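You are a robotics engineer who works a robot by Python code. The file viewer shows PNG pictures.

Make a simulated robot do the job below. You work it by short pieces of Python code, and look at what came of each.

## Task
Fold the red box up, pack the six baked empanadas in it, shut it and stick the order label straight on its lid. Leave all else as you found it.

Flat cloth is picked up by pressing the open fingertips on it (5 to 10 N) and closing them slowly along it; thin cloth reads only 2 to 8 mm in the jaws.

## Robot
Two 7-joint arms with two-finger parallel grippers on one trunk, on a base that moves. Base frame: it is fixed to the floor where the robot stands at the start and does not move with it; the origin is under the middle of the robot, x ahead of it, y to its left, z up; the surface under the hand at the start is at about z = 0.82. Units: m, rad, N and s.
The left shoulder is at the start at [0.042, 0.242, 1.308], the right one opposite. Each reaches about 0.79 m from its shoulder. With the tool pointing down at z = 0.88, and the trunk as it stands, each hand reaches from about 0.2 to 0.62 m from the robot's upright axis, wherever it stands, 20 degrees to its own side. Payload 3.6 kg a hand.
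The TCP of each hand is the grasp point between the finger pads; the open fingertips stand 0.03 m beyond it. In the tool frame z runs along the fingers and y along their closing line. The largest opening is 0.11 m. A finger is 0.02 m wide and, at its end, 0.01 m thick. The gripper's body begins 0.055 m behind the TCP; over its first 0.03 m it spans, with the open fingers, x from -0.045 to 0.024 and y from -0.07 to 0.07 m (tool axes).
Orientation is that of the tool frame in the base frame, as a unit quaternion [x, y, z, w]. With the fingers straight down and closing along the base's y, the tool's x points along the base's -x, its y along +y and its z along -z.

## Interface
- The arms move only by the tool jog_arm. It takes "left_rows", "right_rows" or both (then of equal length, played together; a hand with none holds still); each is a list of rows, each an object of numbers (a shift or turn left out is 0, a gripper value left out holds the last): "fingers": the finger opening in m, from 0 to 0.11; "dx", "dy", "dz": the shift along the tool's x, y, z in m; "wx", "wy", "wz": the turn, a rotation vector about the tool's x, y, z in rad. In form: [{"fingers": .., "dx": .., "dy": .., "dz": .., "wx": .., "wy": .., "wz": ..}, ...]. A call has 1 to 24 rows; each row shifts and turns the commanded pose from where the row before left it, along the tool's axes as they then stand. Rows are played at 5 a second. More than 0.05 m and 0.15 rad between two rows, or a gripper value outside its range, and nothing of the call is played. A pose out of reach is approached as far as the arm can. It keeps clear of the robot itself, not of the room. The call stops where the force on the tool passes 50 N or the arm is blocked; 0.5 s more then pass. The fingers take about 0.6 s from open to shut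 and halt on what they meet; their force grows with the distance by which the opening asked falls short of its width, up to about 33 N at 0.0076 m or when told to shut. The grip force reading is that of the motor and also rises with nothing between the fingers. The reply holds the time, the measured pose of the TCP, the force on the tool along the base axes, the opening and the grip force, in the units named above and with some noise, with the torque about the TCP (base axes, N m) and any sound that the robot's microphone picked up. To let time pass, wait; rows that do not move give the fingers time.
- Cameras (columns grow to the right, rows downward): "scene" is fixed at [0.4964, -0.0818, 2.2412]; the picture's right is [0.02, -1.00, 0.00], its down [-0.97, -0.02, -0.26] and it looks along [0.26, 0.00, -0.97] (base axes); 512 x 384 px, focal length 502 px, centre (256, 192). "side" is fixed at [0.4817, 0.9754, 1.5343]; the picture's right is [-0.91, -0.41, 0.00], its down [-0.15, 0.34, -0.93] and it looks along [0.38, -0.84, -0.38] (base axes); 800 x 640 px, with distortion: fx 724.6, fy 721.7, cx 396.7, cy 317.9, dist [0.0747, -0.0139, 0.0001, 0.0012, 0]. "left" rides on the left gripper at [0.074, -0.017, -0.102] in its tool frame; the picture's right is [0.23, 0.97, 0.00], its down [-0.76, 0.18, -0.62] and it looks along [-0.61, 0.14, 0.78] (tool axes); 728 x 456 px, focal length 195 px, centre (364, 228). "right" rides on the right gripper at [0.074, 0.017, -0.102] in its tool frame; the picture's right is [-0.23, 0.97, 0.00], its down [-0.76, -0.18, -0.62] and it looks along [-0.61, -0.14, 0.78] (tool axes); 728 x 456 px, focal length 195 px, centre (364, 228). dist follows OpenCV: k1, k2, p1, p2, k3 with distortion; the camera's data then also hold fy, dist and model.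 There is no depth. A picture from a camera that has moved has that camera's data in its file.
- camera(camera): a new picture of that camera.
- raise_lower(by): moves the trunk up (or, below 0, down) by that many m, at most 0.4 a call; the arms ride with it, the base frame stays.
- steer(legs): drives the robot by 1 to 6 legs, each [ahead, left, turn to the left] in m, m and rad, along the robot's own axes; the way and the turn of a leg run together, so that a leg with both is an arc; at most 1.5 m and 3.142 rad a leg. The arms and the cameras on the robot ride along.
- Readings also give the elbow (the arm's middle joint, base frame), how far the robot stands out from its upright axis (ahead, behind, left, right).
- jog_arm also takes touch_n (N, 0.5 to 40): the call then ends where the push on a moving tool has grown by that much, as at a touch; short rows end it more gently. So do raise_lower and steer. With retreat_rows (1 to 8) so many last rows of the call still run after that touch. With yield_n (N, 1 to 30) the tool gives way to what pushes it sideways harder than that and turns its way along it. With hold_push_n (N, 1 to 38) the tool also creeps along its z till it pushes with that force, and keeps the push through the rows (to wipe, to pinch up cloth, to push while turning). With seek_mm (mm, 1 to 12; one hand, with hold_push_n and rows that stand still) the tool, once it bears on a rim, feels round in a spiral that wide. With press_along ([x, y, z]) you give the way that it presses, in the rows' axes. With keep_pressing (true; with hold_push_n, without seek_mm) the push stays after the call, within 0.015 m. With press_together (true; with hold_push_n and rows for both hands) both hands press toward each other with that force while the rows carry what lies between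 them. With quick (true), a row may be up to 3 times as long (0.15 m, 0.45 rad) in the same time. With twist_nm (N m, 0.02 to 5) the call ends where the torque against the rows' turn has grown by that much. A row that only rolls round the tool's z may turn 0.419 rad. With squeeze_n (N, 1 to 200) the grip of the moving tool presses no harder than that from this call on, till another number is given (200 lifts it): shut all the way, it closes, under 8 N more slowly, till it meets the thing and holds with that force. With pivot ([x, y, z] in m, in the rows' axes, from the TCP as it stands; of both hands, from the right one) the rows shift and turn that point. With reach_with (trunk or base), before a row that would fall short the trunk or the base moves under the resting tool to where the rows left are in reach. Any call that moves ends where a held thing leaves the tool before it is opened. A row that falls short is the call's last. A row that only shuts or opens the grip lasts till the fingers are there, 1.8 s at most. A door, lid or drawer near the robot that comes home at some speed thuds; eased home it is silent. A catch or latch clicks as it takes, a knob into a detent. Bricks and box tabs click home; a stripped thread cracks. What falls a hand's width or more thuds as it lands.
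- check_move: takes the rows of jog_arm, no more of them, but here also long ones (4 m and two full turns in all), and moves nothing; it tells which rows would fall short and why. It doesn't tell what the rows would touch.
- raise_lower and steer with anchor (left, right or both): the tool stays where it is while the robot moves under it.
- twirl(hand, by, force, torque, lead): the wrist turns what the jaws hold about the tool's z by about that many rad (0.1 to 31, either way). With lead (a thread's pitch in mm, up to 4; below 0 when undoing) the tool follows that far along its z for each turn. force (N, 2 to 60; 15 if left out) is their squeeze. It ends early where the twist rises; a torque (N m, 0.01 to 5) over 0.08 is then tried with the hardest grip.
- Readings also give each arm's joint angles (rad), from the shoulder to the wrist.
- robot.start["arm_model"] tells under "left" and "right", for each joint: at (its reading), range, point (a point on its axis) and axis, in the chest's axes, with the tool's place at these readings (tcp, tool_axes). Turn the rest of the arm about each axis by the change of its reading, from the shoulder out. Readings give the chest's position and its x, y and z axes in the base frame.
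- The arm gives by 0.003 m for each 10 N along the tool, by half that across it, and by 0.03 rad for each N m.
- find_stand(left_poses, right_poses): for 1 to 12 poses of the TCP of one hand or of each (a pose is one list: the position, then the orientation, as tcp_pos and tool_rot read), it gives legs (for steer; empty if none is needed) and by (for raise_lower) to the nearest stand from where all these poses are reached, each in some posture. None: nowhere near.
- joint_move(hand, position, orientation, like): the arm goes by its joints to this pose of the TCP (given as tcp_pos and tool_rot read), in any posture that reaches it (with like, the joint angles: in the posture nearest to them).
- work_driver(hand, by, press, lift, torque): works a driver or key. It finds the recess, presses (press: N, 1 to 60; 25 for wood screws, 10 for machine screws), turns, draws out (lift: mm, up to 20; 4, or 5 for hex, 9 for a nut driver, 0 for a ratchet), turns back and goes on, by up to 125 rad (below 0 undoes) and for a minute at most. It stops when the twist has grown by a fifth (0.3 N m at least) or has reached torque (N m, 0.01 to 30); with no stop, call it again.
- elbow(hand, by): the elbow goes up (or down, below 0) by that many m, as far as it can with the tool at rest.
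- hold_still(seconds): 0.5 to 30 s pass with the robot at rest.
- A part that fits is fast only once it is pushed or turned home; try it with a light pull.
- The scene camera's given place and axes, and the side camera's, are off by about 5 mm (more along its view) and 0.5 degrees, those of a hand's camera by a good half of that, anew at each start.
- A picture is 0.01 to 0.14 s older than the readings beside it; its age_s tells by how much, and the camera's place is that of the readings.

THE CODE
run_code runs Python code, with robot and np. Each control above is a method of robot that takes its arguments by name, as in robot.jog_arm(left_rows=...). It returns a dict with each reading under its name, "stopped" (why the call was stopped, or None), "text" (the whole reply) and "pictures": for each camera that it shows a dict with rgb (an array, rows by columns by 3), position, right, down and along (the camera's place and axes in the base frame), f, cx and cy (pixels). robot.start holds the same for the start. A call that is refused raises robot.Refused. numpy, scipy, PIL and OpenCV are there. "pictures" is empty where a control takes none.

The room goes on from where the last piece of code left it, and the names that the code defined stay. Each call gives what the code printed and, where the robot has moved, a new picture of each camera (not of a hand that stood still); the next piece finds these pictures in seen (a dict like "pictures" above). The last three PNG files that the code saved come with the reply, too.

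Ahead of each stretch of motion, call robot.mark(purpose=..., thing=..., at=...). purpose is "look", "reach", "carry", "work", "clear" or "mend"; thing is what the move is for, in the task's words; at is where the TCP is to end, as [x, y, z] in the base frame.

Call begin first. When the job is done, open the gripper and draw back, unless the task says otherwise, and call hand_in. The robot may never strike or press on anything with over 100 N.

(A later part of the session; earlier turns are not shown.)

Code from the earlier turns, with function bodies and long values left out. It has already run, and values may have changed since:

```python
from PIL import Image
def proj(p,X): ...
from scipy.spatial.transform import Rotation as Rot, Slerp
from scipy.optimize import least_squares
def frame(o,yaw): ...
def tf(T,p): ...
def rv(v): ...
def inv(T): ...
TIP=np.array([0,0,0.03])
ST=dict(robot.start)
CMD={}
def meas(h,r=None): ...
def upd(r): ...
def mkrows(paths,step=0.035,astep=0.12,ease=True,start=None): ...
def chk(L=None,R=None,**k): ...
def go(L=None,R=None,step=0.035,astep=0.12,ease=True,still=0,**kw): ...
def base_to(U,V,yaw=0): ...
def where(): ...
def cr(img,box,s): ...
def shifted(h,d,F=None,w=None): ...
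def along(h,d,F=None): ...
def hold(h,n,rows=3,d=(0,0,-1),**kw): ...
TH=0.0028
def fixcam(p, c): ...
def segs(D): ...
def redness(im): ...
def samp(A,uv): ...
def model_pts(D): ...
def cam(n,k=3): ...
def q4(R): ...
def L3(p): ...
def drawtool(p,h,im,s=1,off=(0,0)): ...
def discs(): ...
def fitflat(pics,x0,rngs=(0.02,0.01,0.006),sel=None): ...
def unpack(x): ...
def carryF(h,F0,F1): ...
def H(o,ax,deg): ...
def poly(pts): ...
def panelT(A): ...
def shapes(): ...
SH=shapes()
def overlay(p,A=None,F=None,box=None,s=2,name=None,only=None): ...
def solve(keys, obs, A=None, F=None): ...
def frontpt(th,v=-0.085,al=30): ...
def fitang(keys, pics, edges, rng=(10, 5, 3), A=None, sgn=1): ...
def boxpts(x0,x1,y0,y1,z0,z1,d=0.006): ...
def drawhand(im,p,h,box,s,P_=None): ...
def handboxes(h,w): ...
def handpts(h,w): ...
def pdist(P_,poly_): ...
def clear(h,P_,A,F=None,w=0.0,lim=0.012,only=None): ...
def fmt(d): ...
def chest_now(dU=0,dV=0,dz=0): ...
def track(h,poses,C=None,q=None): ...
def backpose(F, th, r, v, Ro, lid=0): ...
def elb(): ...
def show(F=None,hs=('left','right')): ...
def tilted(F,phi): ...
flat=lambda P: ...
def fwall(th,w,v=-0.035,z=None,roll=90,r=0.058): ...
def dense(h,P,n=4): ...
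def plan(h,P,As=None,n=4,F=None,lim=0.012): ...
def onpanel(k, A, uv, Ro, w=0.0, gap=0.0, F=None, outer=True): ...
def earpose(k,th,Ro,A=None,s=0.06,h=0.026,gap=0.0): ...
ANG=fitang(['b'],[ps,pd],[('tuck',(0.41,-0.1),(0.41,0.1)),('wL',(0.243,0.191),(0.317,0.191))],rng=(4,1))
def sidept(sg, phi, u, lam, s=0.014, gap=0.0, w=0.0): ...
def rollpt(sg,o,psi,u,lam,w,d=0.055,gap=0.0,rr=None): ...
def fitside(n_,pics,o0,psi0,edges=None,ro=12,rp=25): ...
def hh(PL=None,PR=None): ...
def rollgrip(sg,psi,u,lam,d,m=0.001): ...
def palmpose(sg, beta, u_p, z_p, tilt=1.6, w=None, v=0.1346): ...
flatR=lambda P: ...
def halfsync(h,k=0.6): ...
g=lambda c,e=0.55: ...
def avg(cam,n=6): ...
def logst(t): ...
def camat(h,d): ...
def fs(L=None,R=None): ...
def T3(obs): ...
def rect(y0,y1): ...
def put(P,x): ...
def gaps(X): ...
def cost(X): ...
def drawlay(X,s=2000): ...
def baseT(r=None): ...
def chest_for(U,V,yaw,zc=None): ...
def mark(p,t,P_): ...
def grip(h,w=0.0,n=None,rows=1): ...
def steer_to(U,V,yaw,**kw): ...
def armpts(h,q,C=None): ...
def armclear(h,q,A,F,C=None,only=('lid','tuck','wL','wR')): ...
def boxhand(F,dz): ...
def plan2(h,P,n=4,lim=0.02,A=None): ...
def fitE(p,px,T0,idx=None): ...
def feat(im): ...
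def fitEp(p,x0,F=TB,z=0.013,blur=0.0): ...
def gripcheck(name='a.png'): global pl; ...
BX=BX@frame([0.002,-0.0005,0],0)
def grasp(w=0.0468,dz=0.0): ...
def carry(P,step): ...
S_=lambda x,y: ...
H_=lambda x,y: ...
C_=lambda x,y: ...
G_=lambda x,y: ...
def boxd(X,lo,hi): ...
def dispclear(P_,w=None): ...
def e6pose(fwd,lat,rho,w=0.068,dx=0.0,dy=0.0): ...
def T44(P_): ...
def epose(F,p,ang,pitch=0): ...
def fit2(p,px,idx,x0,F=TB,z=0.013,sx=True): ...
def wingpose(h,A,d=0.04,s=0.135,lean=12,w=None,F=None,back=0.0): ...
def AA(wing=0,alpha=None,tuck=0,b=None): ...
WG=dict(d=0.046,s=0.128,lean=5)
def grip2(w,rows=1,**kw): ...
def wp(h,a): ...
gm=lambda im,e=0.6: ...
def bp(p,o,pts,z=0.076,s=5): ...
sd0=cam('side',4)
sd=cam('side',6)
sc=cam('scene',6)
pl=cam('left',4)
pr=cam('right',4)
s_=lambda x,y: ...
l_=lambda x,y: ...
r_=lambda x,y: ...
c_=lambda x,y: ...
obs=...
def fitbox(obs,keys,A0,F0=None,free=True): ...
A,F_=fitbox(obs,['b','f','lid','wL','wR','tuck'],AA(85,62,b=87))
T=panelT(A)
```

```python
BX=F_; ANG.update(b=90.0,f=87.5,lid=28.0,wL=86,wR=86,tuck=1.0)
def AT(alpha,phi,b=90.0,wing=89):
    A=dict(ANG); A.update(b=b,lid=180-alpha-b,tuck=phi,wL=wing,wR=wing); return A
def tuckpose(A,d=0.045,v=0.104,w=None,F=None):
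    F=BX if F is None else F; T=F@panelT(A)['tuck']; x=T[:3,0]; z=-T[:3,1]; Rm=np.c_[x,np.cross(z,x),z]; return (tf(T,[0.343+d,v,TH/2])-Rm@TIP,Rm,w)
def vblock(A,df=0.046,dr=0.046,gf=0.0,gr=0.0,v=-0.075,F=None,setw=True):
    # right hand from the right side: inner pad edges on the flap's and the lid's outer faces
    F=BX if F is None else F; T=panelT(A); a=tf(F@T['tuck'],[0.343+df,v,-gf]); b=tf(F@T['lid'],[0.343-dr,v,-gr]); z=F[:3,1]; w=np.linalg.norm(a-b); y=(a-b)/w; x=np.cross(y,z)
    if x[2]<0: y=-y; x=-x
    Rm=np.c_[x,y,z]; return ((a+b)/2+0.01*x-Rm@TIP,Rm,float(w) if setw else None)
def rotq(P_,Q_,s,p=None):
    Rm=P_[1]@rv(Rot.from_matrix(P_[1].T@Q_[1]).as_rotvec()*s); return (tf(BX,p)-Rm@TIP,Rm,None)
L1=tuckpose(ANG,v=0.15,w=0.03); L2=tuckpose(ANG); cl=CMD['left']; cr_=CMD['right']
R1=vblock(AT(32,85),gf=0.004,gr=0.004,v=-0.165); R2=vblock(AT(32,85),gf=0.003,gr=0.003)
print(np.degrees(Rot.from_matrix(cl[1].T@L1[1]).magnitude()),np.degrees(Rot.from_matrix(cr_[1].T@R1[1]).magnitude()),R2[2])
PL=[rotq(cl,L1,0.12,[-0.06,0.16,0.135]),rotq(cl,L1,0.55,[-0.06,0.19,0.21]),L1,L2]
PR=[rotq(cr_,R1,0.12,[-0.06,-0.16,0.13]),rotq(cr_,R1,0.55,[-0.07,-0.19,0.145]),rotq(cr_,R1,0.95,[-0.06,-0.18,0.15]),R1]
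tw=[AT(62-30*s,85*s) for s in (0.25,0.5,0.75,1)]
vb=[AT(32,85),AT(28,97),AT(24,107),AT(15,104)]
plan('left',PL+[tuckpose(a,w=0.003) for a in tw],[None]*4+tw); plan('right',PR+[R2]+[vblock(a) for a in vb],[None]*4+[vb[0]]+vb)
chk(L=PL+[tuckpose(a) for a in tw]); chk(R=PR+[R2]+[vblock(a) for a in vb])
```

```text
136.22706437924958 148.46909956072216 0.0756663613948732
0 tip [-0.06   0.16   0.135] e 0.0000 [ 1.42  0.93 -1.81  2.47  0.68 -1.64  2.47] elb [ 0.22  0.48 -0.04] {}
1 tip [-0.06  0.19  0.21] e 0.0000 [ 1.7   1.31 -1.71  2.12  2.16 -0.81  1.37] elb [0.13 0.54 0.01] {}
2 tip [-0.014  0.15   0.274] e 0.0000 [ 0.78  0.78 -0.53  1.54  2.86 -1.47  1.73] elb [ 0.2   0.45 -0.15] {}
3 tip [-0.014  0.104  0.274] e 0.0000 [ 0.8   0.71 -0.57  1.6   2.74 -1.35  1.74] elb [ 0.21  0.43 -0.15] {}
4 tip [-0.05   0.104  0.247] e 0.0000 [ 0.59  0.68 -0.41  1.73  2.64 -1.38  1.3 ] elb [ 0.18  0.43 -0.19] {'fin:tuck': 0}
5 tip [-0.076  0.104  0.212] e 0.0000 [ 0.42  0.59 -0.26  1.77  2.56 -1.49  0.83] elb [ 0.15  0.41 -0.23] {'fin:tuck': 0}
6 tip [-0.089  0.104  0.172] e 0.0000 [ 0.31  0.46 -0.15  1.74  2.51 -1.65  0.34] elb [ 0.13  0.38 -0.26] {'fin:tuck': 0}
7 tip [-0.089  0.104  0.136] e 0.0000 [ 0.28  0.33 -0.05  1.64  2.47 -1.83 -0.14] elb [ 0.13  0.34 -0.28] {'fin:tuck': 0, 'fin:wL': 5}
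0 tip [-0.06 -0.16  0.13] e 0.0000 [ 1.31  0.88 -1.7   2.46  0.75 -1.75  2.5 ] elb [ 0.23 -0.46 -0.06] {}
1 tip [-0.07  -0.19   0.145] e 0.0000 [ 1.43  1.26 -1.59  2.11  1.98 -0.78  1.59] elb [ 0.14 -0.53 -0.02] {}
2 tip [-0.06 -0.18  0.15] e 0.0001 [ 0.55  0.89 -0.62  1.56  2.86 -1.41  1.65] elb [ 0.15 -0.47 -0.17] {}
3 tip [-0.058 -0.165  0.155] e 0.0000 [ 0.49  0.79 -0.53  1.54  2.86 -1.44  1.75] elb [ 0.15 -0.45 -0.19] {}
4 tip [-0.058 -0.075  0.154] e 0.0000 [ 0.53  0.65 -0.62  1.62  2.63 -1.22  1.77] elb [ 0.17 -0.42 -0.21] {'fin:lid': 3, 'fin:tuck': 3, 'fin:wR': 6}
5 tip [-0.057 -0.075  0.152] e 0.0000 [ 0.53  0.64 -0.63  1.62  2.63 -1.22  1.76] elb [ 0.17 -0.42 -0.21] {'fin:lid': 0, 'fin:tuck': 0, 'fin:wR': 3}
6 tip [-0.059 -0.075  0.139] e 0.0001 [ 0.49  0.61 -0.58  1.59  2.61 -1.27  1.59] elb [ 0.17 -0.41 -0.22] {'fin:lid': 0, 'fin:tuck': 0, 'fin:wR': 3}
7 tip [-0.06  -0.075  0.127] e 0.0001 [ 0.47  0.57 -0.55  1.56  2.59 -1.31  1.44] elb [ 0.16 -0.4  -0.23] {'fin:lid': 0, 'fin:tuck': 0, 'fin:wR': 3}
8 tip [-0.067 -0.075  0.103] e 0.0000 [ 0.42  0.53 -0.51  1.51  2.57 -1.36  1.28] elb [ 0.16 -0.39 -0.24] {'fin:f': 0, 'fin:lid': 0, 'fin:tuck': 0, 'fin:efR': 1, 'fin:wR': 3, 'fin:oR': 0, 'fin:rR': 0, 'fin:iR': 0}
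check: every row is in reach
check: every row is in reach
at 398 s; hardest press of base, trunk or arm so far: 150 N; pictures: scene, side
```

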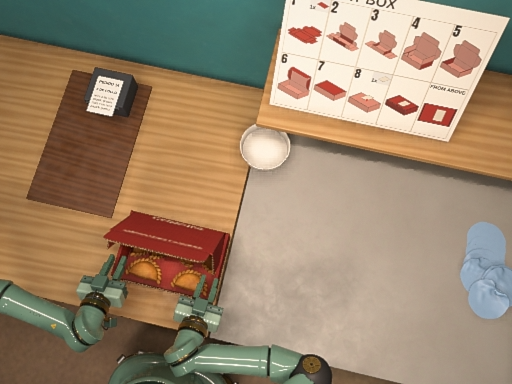

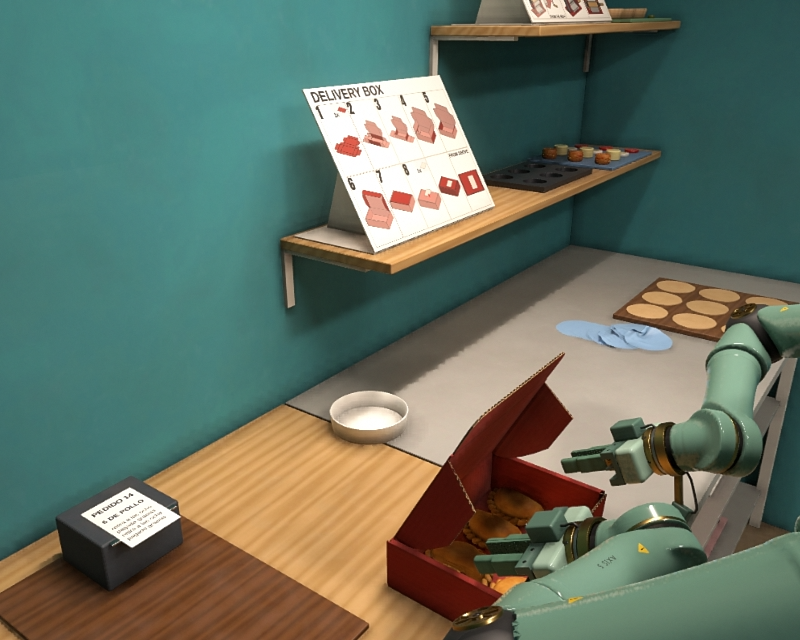

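```python
def vblock(A,df=0.040,dr=0.042,gf=0.0,gr=0.0,v=-0.06,tilt=20,F=None,setw=True,back=0.0):
    F=BX if F is None else F; T=panelT(A); a=tf(F@T['tuck'],[0.343+df,v,-gf]); b=tf(F@T['lid'],[0.343-dr,v,-gr]); z=F[:3,1]; w=np.linalg.norm(a-b); y=(a-b)/w; x=np.cross(y,z)
    if x[2]<0: y=-y; x=-x
    t=np.radians(tilt); x,z=x*np.cos(t)+z*np.sin(t),z*np.cos(t)-x*np.sin(t)
    Rm=np.c_[x,y,z]; return ((a+b)/2+0.01*x-Rm@TIP-back*z,Rm,float(w) if setw else None)
R2=vblock(AT(32,85),gf=0.003,gr=0.003); R1=vblock(AT(32,85),gf=0.003,gr=0.003,back=0.105); print(R2[2])
L1=tuckpose(ANG,v=0.152,w=0.03); L2=tuckpose(AT(61.5,1))
PL=[rotq(cl,L1,0.12,[-0.062,0.16,0.13]),rotq(cl,L1,0.55,[-0.07,0.195,0.21]),L1,L2]; PL[1]=(PL[1][0],PL[1][1],0.03); PL[2]=(L1[0],L1[1],None)
PR=[rotq(cr_,R1,0.12,[-0.062,-0.16,0.128]),rotq(cr_,R1,0.55,[-0.075,-0.19,0.155]),rotq(cr_,R1,0.93,[-0.07,-0.175,0.185]),(R1[0],R1[1],None)]; PR[2]=(PR[2][0],PR[2][1],R1[2])
vb=[AT(32,85),AT(28,97),AT(24,107),AT(17,105)]
plan('left',PL,lim=0.025); plan('right',PR+[R2]+[vblock(a) for a in vb],[None]*4+[vb[0]]+vb,lim=0.02); print([round(vblock(a)[2],4) for a in vb])
print([{k:round(v*1000) for k,v in clear('right',R1,a,lim=0.03).items()} for a in tw], hh(tuckpose(tw[-1],w=0.003),R2))
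chk(PL,PR)
```

```text
0.06830695318988347
0 tip [-0.062  0.16   0.13 ] e 0.0000 [ 1.41  0.93 -1.83  2.46  0.66 -1.64  2.48] elb [ 0.22  0.48 -0.04] {}
1 tip [-0.07   0.195  0.21 ] e 0.0000 [ 1.72  1.35 -1.73  2.15  2.16 -0.81  1.36] elb [0.12 0.54 0.01] {}
2 tip [-0.014  0.152  0.274] e 0.0000 [ 0.78  0.78 -0.52  1.53  2.86 -1.48  1.74] elb [ 0.2   0.45 -0.15] {}
3 tip [-0.015  0.104  0.273] e 0.0000 [ 0.79  0.71 -0.56  1.6   2.74 -1.35  1.74] elb [ 0.21  0.43 -0.16] {'fin:tuck': 12}
0 tip [-0.062 -0.16   0.128] e 0.0000 [ 1.27  0.84 -1.68  2.45  0.77 -1.87  2.56] elb [ 0.24 -0.45 -0.07] {}
1 tip [-0.075 -0.19   0.155] e 0.0000 [ 1.4   1.23 -1.46  2.26  1.64 -1.01  2.14] elb [ 0.15 -0.53 -0.02] {}
2 tip [-0.07  -0.175  0.185] e 0.0001 [ 1.23  1.22 -1.38  1.91  2.69 -0.93  1.72] elb [ 0.15 -0.52 -0.04] {}
3 tip [-0.063 -0.155  0.192] e 0.0001 [ 1.19  1.17 -1.36  1.87  2.81 -0.91  1.72] elb [ 0.16 -0.52 -0.05] {}
4 tip [-0.057 -0.057  0.157] e 0.0000 [ 1.2   0.92 -1.46  1.85  2.58 -0.63  1.77] elb [ 0.22 -0.47 -0.07] {'fin:lid': 3, 'fin:tuck': 3, 'body:lid': 13, 'body:tuck': 18, 'body:wR': 13}
5 tip [-0.057 -0.057  0.155] e 0.0000 [ 1.2   0.91 -1.46  1.85  2.58 -0.63  1.77] elb [ 0.22 -0.47 -0.07] {'fin:lid': 0, 'fin:tuck': 0, 'body:lid': 13, 'body:tuck': 18, 'body:wR': 12}
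6 tip [-0.059 -0.057  0.142] e 0.0000 [ 1.11  0.92 -1.41  1.88  2.5  -0.55  1.59] elb [ 0.21 -0.47 -0.09] {'fin:lid': 0, 'fin:tuck': 0, 'fin:wR': 19, 'body:lid': 12, 'body:tuck': 17, 'body:wR': 11}
7 tip [-0.061 -0.057  0.13 ] e 0.0000 [ 1.01  0.92 -1.35  1.89  2.44 -0.49  1.41] elb [ 0.2  -0.47 -0.11] {'fin:lid': 0, 'fin:tuck': 0, 'fin:wR': 17, 'body:lid': 11, 'body:tuck': 16, 'body:wR': 10}
8 tip [-0.067 -0.057  0.111] e 0.0000 [ 0.89  0.91 -1.29  1.89  2.42 -0.46  1.24] elb [ 0.19 -0.47 -0.13] {'fin:f': 7, 'fin:lid': 0, 'fin:tuck': 0, 'fin:wR': 18, 'body:lid': 11, 'body:tuck': 16, 'body:wR': 10}
[0.0643, 0.0585, 0.0533, 0.0544]
[{'fin:lid': 29, 'fin:wR': 22}, {'fin:lid': 25, 'fin:tuck': 30, 'fin:wR': 22}, {}, {}] 0.15751819328325525
check: every row is in reach
at 398 s; hardest press of base, trunk or arm so far: 150 N; pictures: scene, side
```

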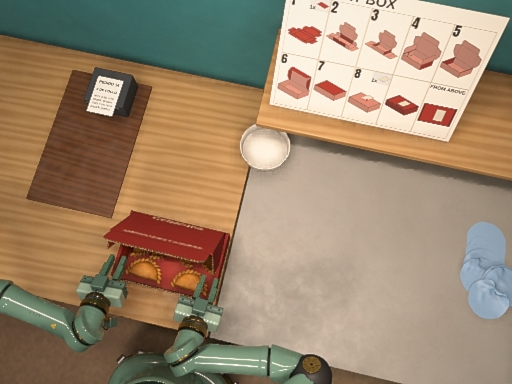

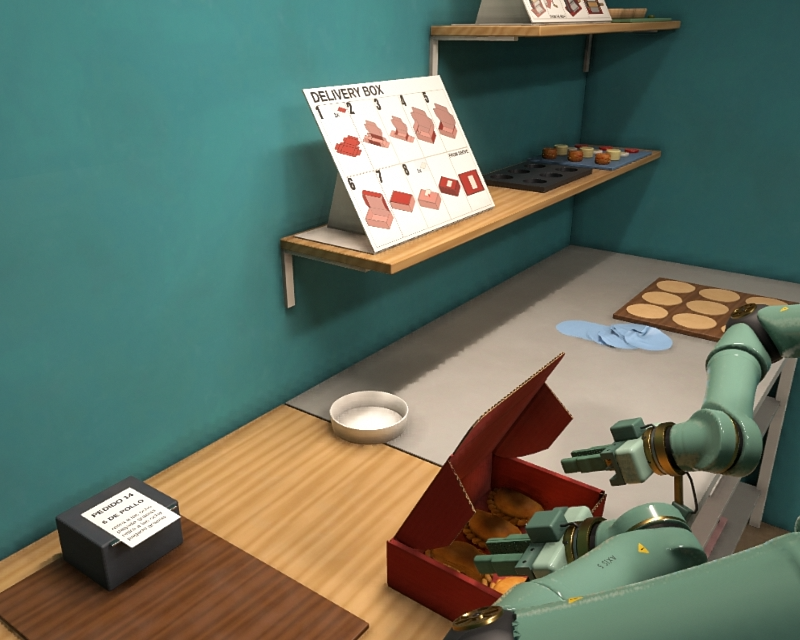

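```python
R1=vblock(AT(32,85),gf=0.003,gr=0.003,v=-0.068,back=0.10); PR[3]=(R1[0],R1[1],None)
mark('reach','front flap of the lid',L2)
r=go(PL[:3],PR[:2]+[R1],step=0.035,astep=0.12); show(BX)
pl=cam('left',4); pr=cam('right',4); sd=cam('side',4)
overlay(pl,ANG,box=(150,0,600,300),s=3,name='a.png',only=['tuck','lid','wL','f']); overlay(pr,ANG,box=(130,0,580,300),s=3,name='b.png',only=['tuck','lid','wR','f','oR','rR'])
```

```text
left tip [-0.0134  0.1519  0.2742] z [ 0. -1.  0.] err [ 0.1 -0.1  0.3] 0.005 F [-0.3 -0.2 -0.2] T [-0.02  0.01  0.02] w 0.0301 g 0.0 q [ 0.78  0.78 -0.52  1.54  2.86 -1.48  1.74] elb [ 0.2   0.45 -0.15]
right tip [-0.063  -0.1582  0.1923] z [ 0.05  0.94 -0.34] err [-0.1  0.3  1.5] 0.001 F [ 0.9  0.1 -1.2] T [-0.01  0.01  0.02] w 0.0679 g 0.0 q [ 1.12  1.16 -1.27  1.86  2.78 -0.95  1.77] elb [ 0.16 -0.52 -0.05]
t 402.9 stopped None []
at 403 s; hardest press of base, trunk or arm so far: 150 N; pictures: scene, right, left, side, a.png, b.png
```

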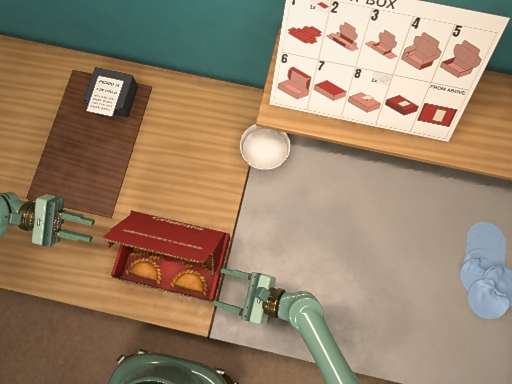

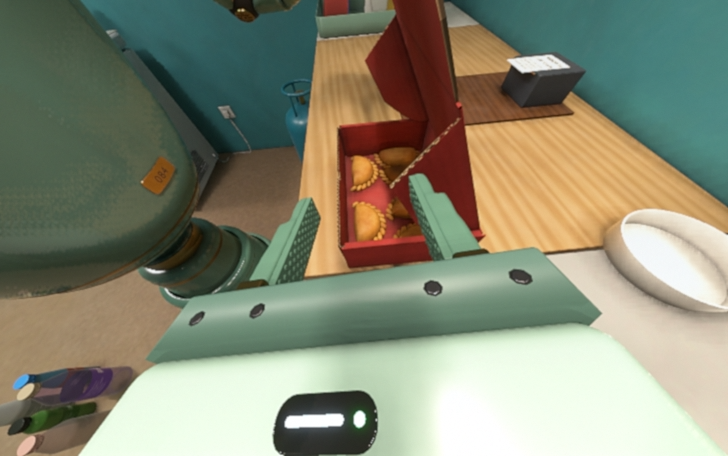

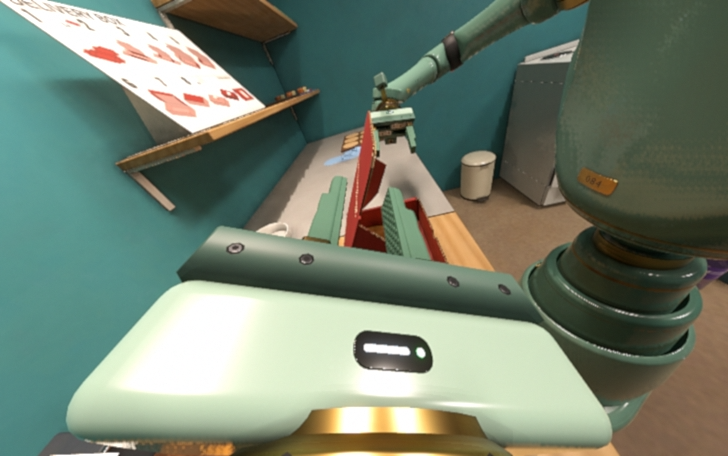

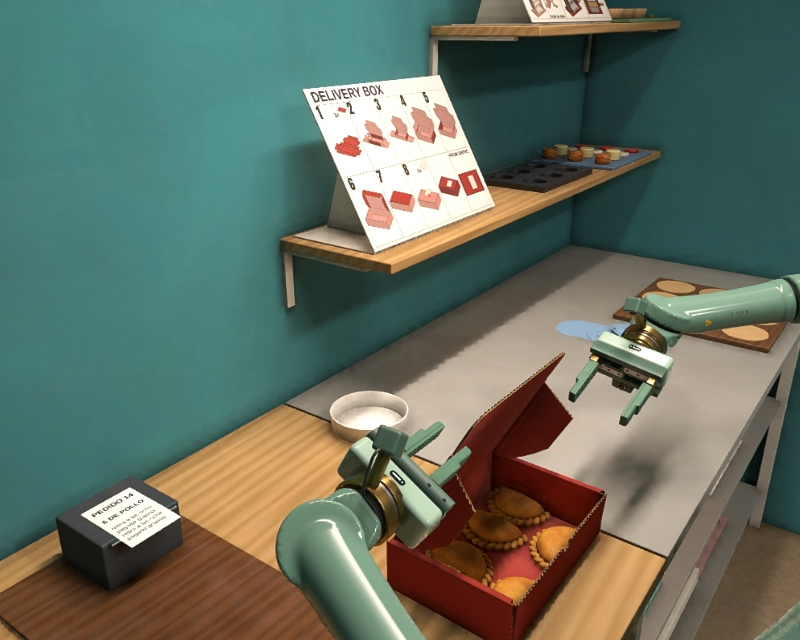

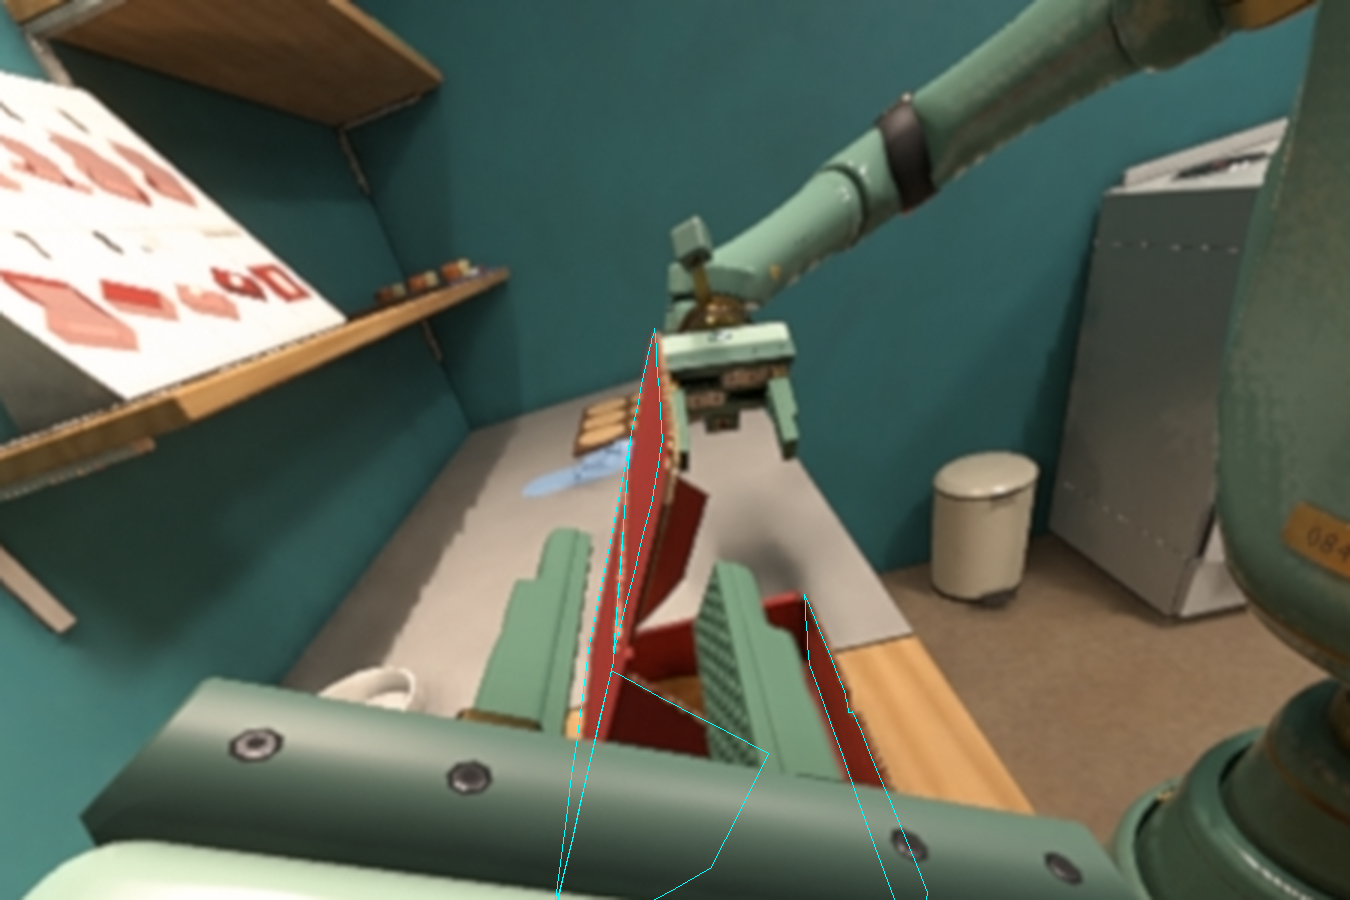

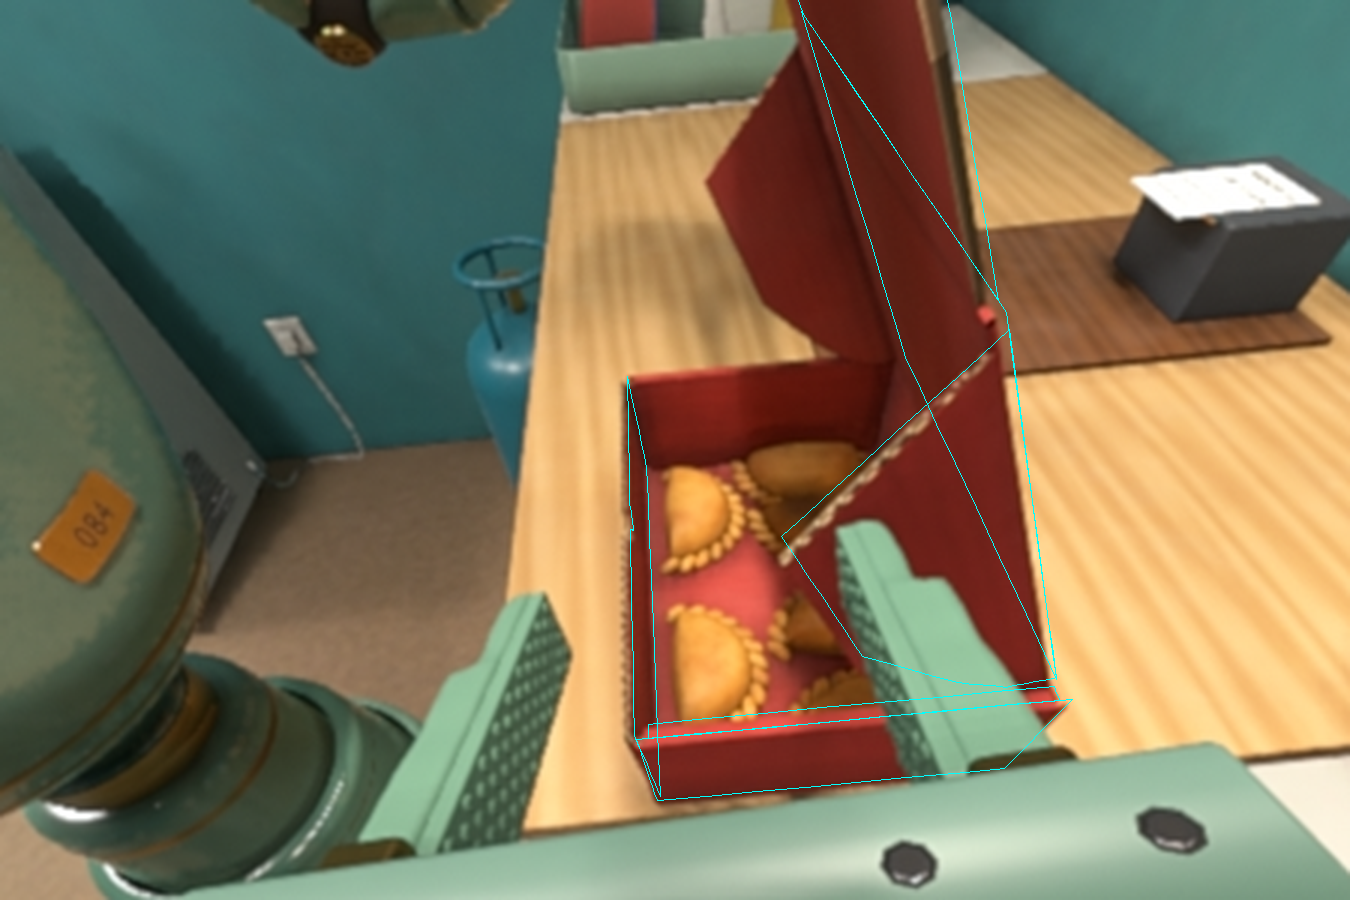

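```python
FL=BX@frame([0,0,-0.0012],0)
L2=tuckpose(AT(61.3,1),F=FL)
r=go([L2],step=0.018); r=grip('left',0.0,rows=2); show(BX,['left'])
tw=[AT(61.3-29.3*s,1+84*s) for s in np.linspace(0,1,17)[1:]]
mark('work','front flap of the lid',tuckpose(tw[-1],F=FL))
r=go([tuckpose(a,F=FL) for a in tw[:7]],astep=0.11,step=0.02); show(BX,['left']); A=tw[6]
pr=cam('right',4); overlay(pr,A,FL,box=(130,0,580,300),s=3,name='b.png',only=['tuck','lid','wR','f','oR','rR'])
```

```text
left tip [-0.0169  0.1028  0.2703] z [ 0. -1. -0.] err [-0.9 -1.2 -1. ] 0.008 F [-0.2  0.1  1. ] T [ 0.04  0.05 -0.11] w 0.0018 g 33.4 q [ 0.73  0.64 -0.45  1.61  2.66 -1.43  1.83] elb [ 0.21  0.42 -0.17]
t 404.8 stopped None []
left tip [-0.0721  0.1042  0.2166] z [ 0.01 -1.   -0.  ] err [-0.7  0.2 -1.7] 0.016 F [-0.1  0.2  0. ] T [0.2  0.31 0.04] w 0.0019 g 32.6 q [ 0.41  0.51 -0.18  1.78  2.51 -1.57  1.04] elb [ 0.16  0.39 -0.24]
t 407.0 stopped None []
at 407 s; hardest press of base, trunk or arm so far: 150 N; pictures: scene, left, side, b.png
```

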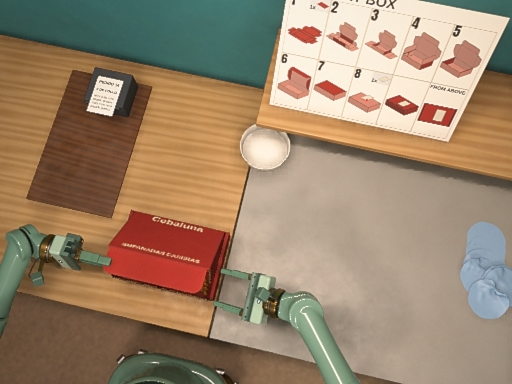

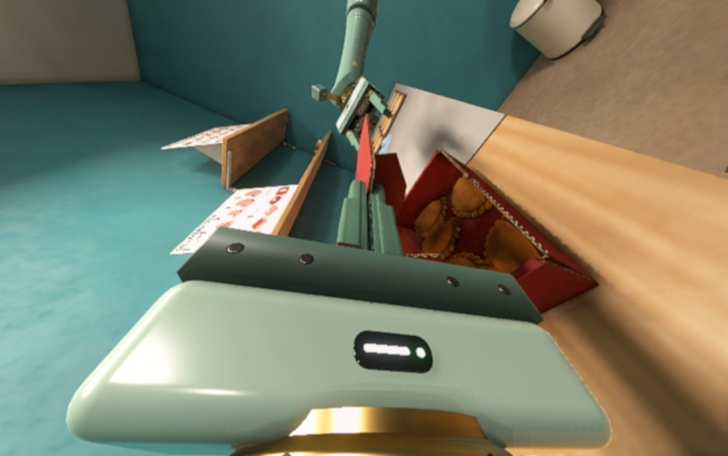

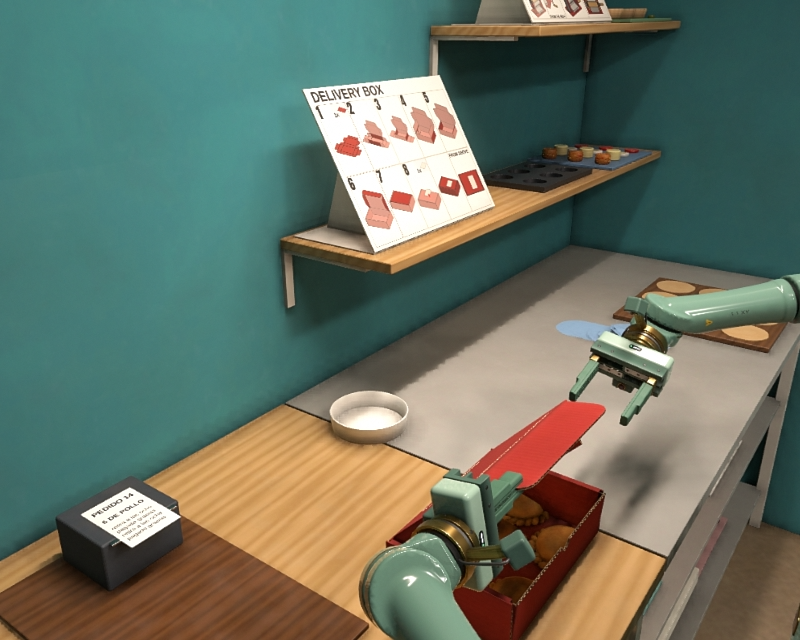

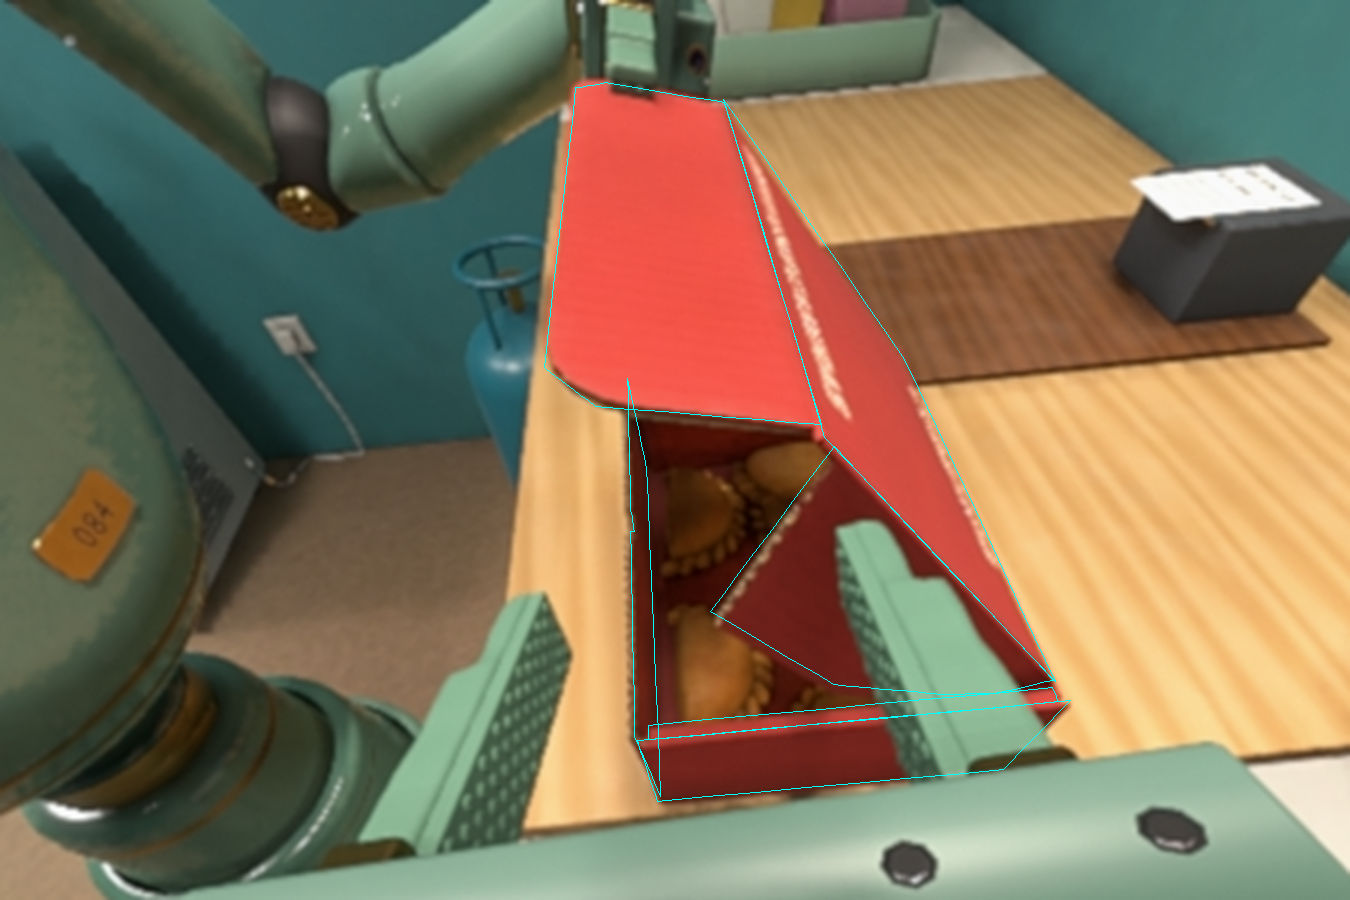

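```python
tw2=[AT(48.5-16.5*s,37.75+49.25*s) for s in np.linspace(0,1,10)[1:]]; A=tw2[-1]
plan('left',[tuckpose(A,F=FL,w=0.002)],[A])
r=go([tuckpose(a,F=FL) for a in tw2],astep=0.11,step=0.02); show(BX,['left'])
pr=cam('right',4); pl=cam('left',4); overlay(pr,A,FL,box=(260,40,520,280),s=5,name='b.png',only=['tuck','lid','wR','f','oR','rR'])
overlay(pl,A,FL,box=(280,40,540,280),s=5,name='a.png',only=['tuck','lid','wL','f'])
```

```text
0 tip [-0.088  0.104  0.133] e 0.0000 [ 0.28  0.22  0.06  1.63  2.45 -1.99 -0.07] elb [ 0.13  0.31 -0.28] {'fin:tuck': 0, 'fin:wL': 3}
left tip [-0.0877  0.105   0.1325] z [-0. -1. -0.] err [ 0.1  1.  -0.8] 0.002 F [-0.9  2.5  0.8] T [ 0.24  0.16 -0.07] w 0.0018 g 32.9 q [ 0.28  0.22  0.06  1.63  2.45 -2.   -0.07] elb [ 0.13  0.31 -0.28]
t 409.8 stopped None []
at 410 s; hardest press of base, trunk or arm so far: 150 N; pictures: scene, left, side, b.png, a.png
```

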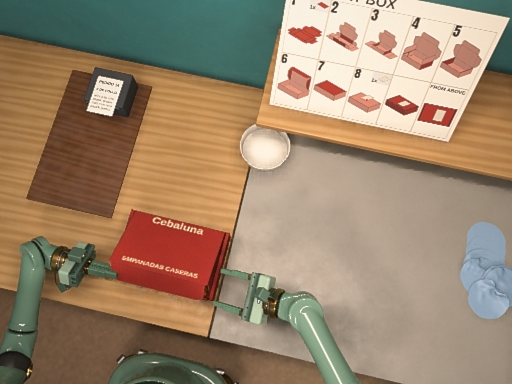

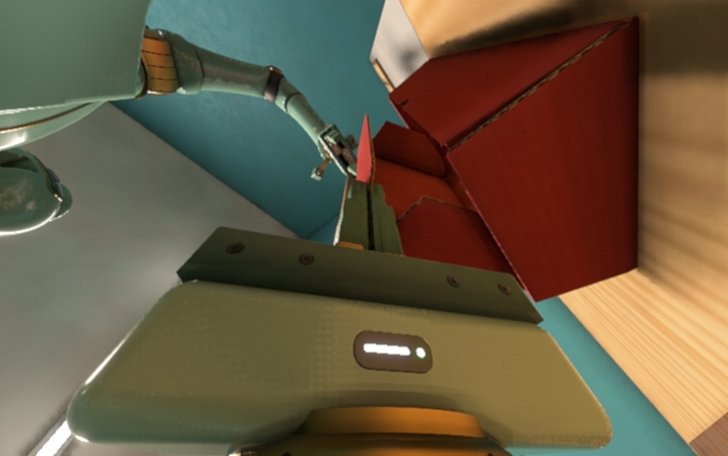

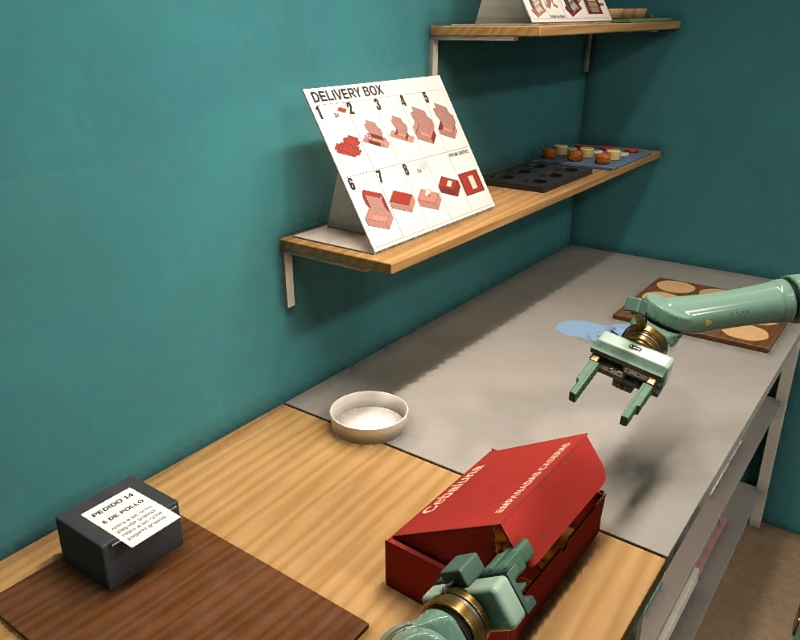

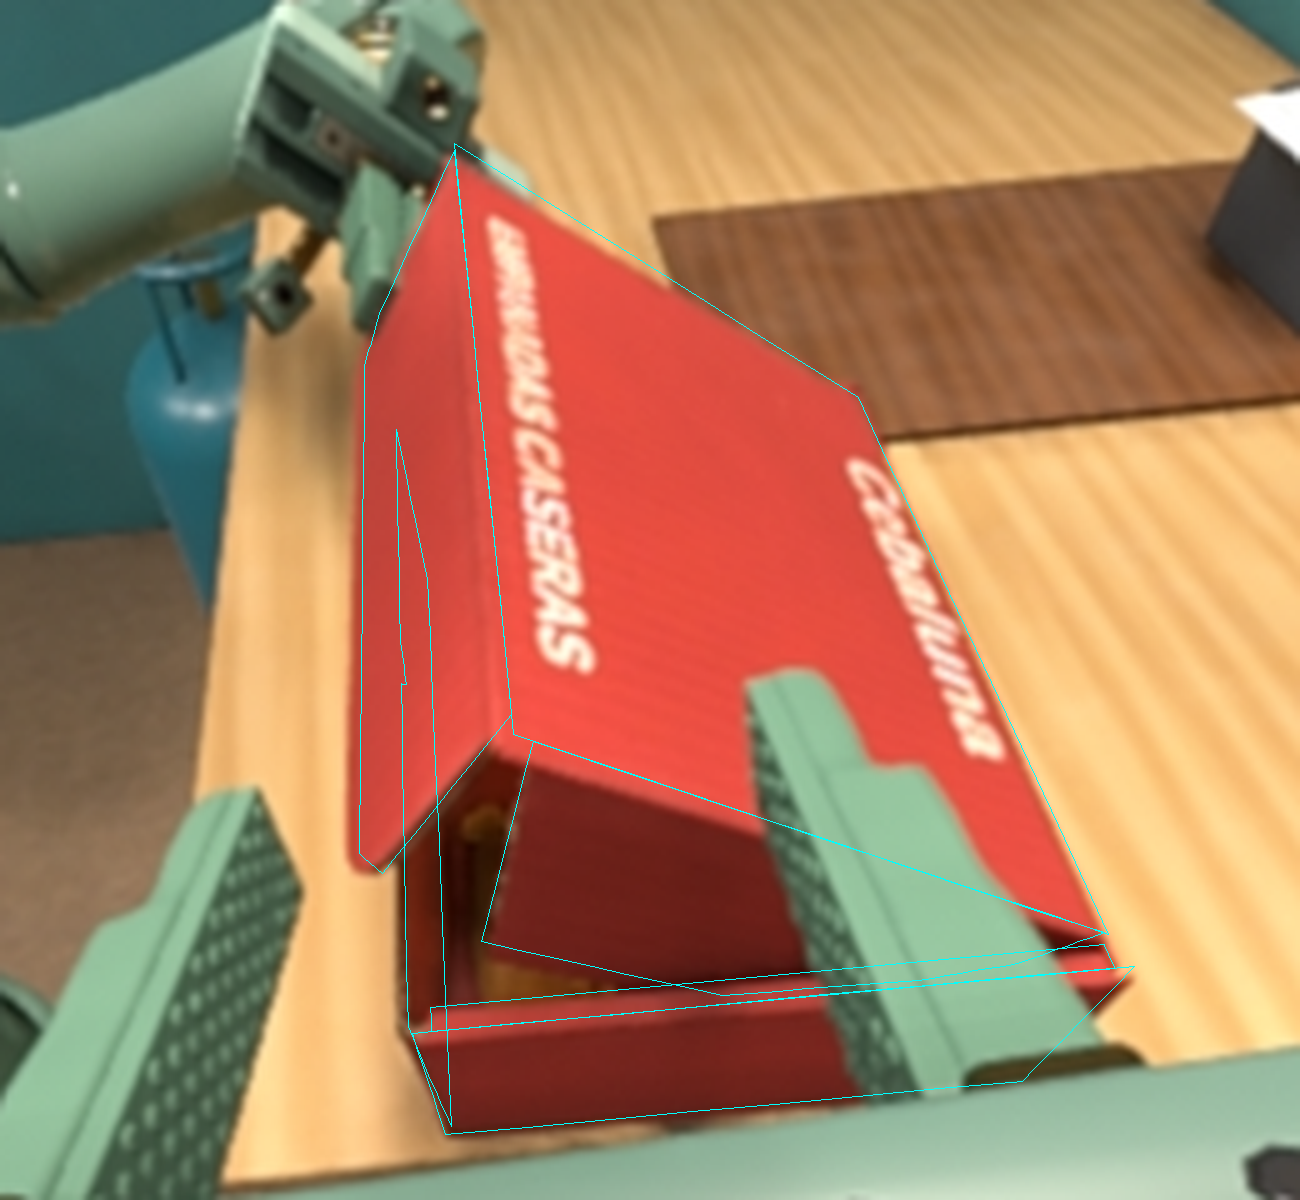

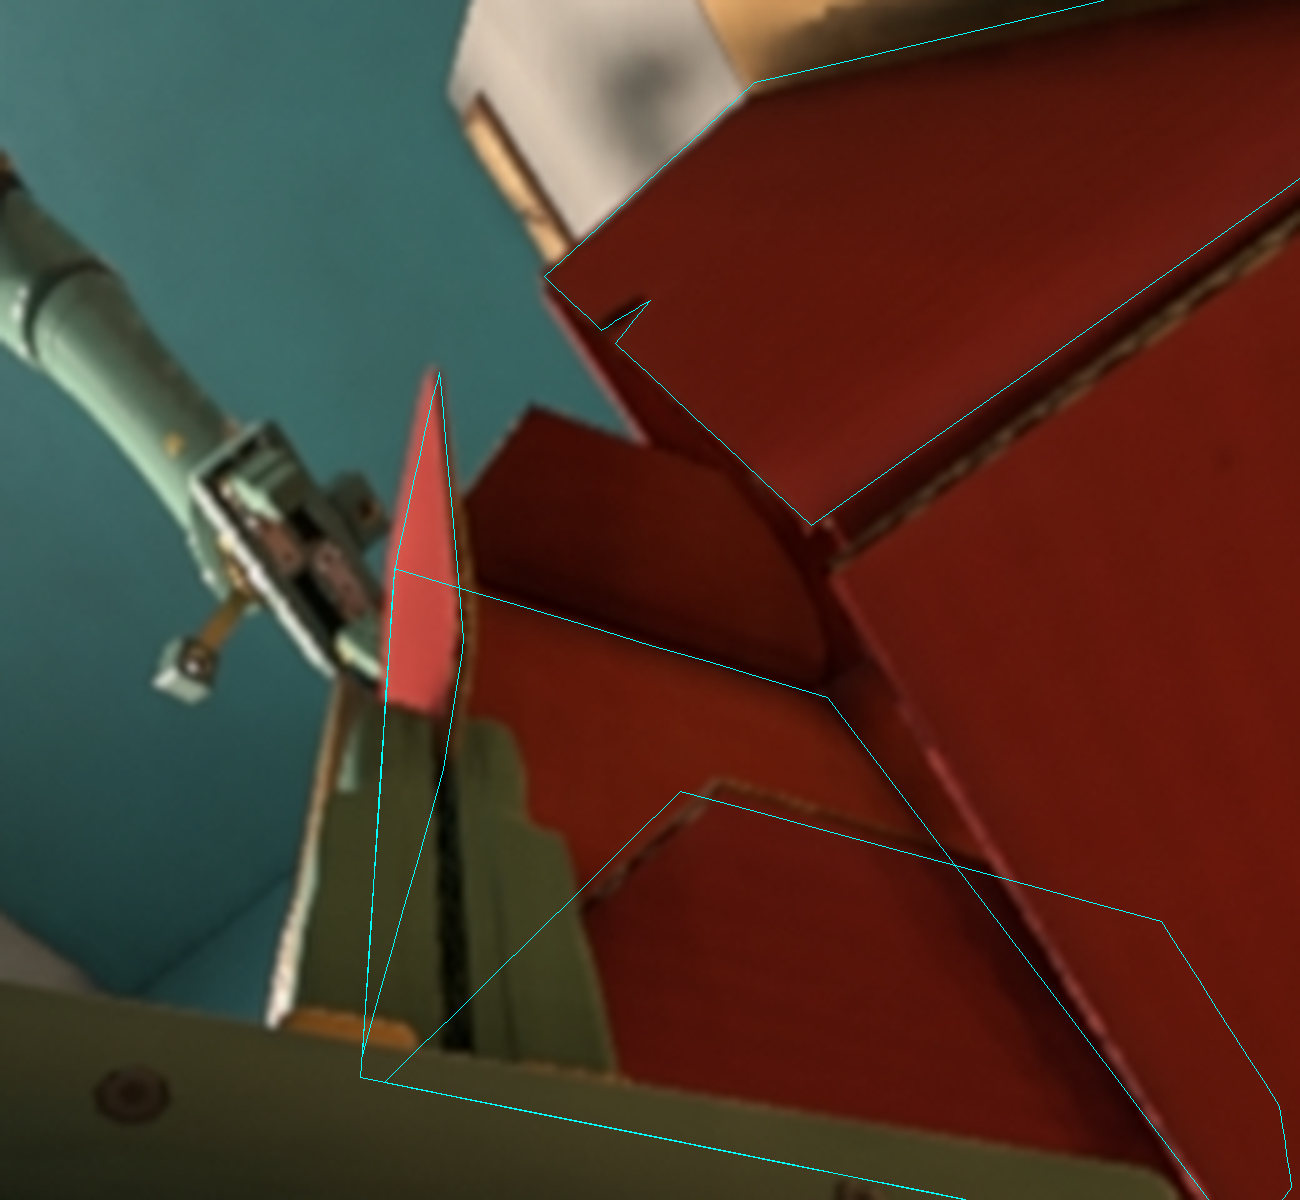

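```python
A0=AT(31.7,87); R2=vblock(A0,gf=0.003,gr=0.003,v=-0.068,F=FL); R3=vblock(A0,gf=0.0005,gr=0.0005,v=-0.068,F=FL); print(R2[2],R3[2])
mark('reach','lid of the red box',R3)
Rm_=vblock(A0,gf=0.003,gr=0.003,v=-0.068,F=FL,back=0.02)
r=go(R=[(Rm_[0],Rm_[1],None),(R2[0],R2[1],None)],step=[0.03,0.012]); show(BX)
pr=cam('right',4); overlay(pr,A0,FL,box=(240,60,500,280),s=5,name='b.png',only=['tuck','lid','f'])
p_,Rm=meas('right'); w=ST['right_width']; T=panelT(A0)
print([np.round(tf(inv(FL@T[k]),p_+Rm@[-0.01,s*w/2,0.03]),4) for k in ('tuck','lid') for s in (-1,1)])
```

```text
0.06747965666257368 0.06403863864932254
left tip [-0.0876  0.105   0.1325] z [-0. -1. -0.] err [ 0.1  1.  -0.8] 0.005 F [-0.8  0.   0.5] T [ 0.14  0.14 -0.02] w 0.0018 g 33.0 q [ 0.28  0.21  0.06  1.62  2.45 -2.   -0.07] elb [ 0.13  0.31 -0.28]
right tip [-0.0579 -0.0651  0.1547] z [ 0.06  0.94 -0.33] err [-0.4 -0.5 -0. ] 0.008 F [-0.3  0.4  0.3] T [-0.02 -0.01 -0.01] w 0.0679 g 0.0 q [ 1.08  0.92 -1.31  1.85  2.49 -0.7   1.84] elb [ 0.21 -0.47 -0.09]
t 411.2 stopped None []
[array([ 0.3832, -0.0684, -0.0038]), array([ 0.3352, -0.0685,  0.0442]), array([ 0.3516, -0.0684,  0.0426]), array([ 0.3012, -0.0685, -0.0028])]
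at 411 s; hardest press of base, trunk or arm so far: 150 N; pictures: scene, right, side, b.png
```

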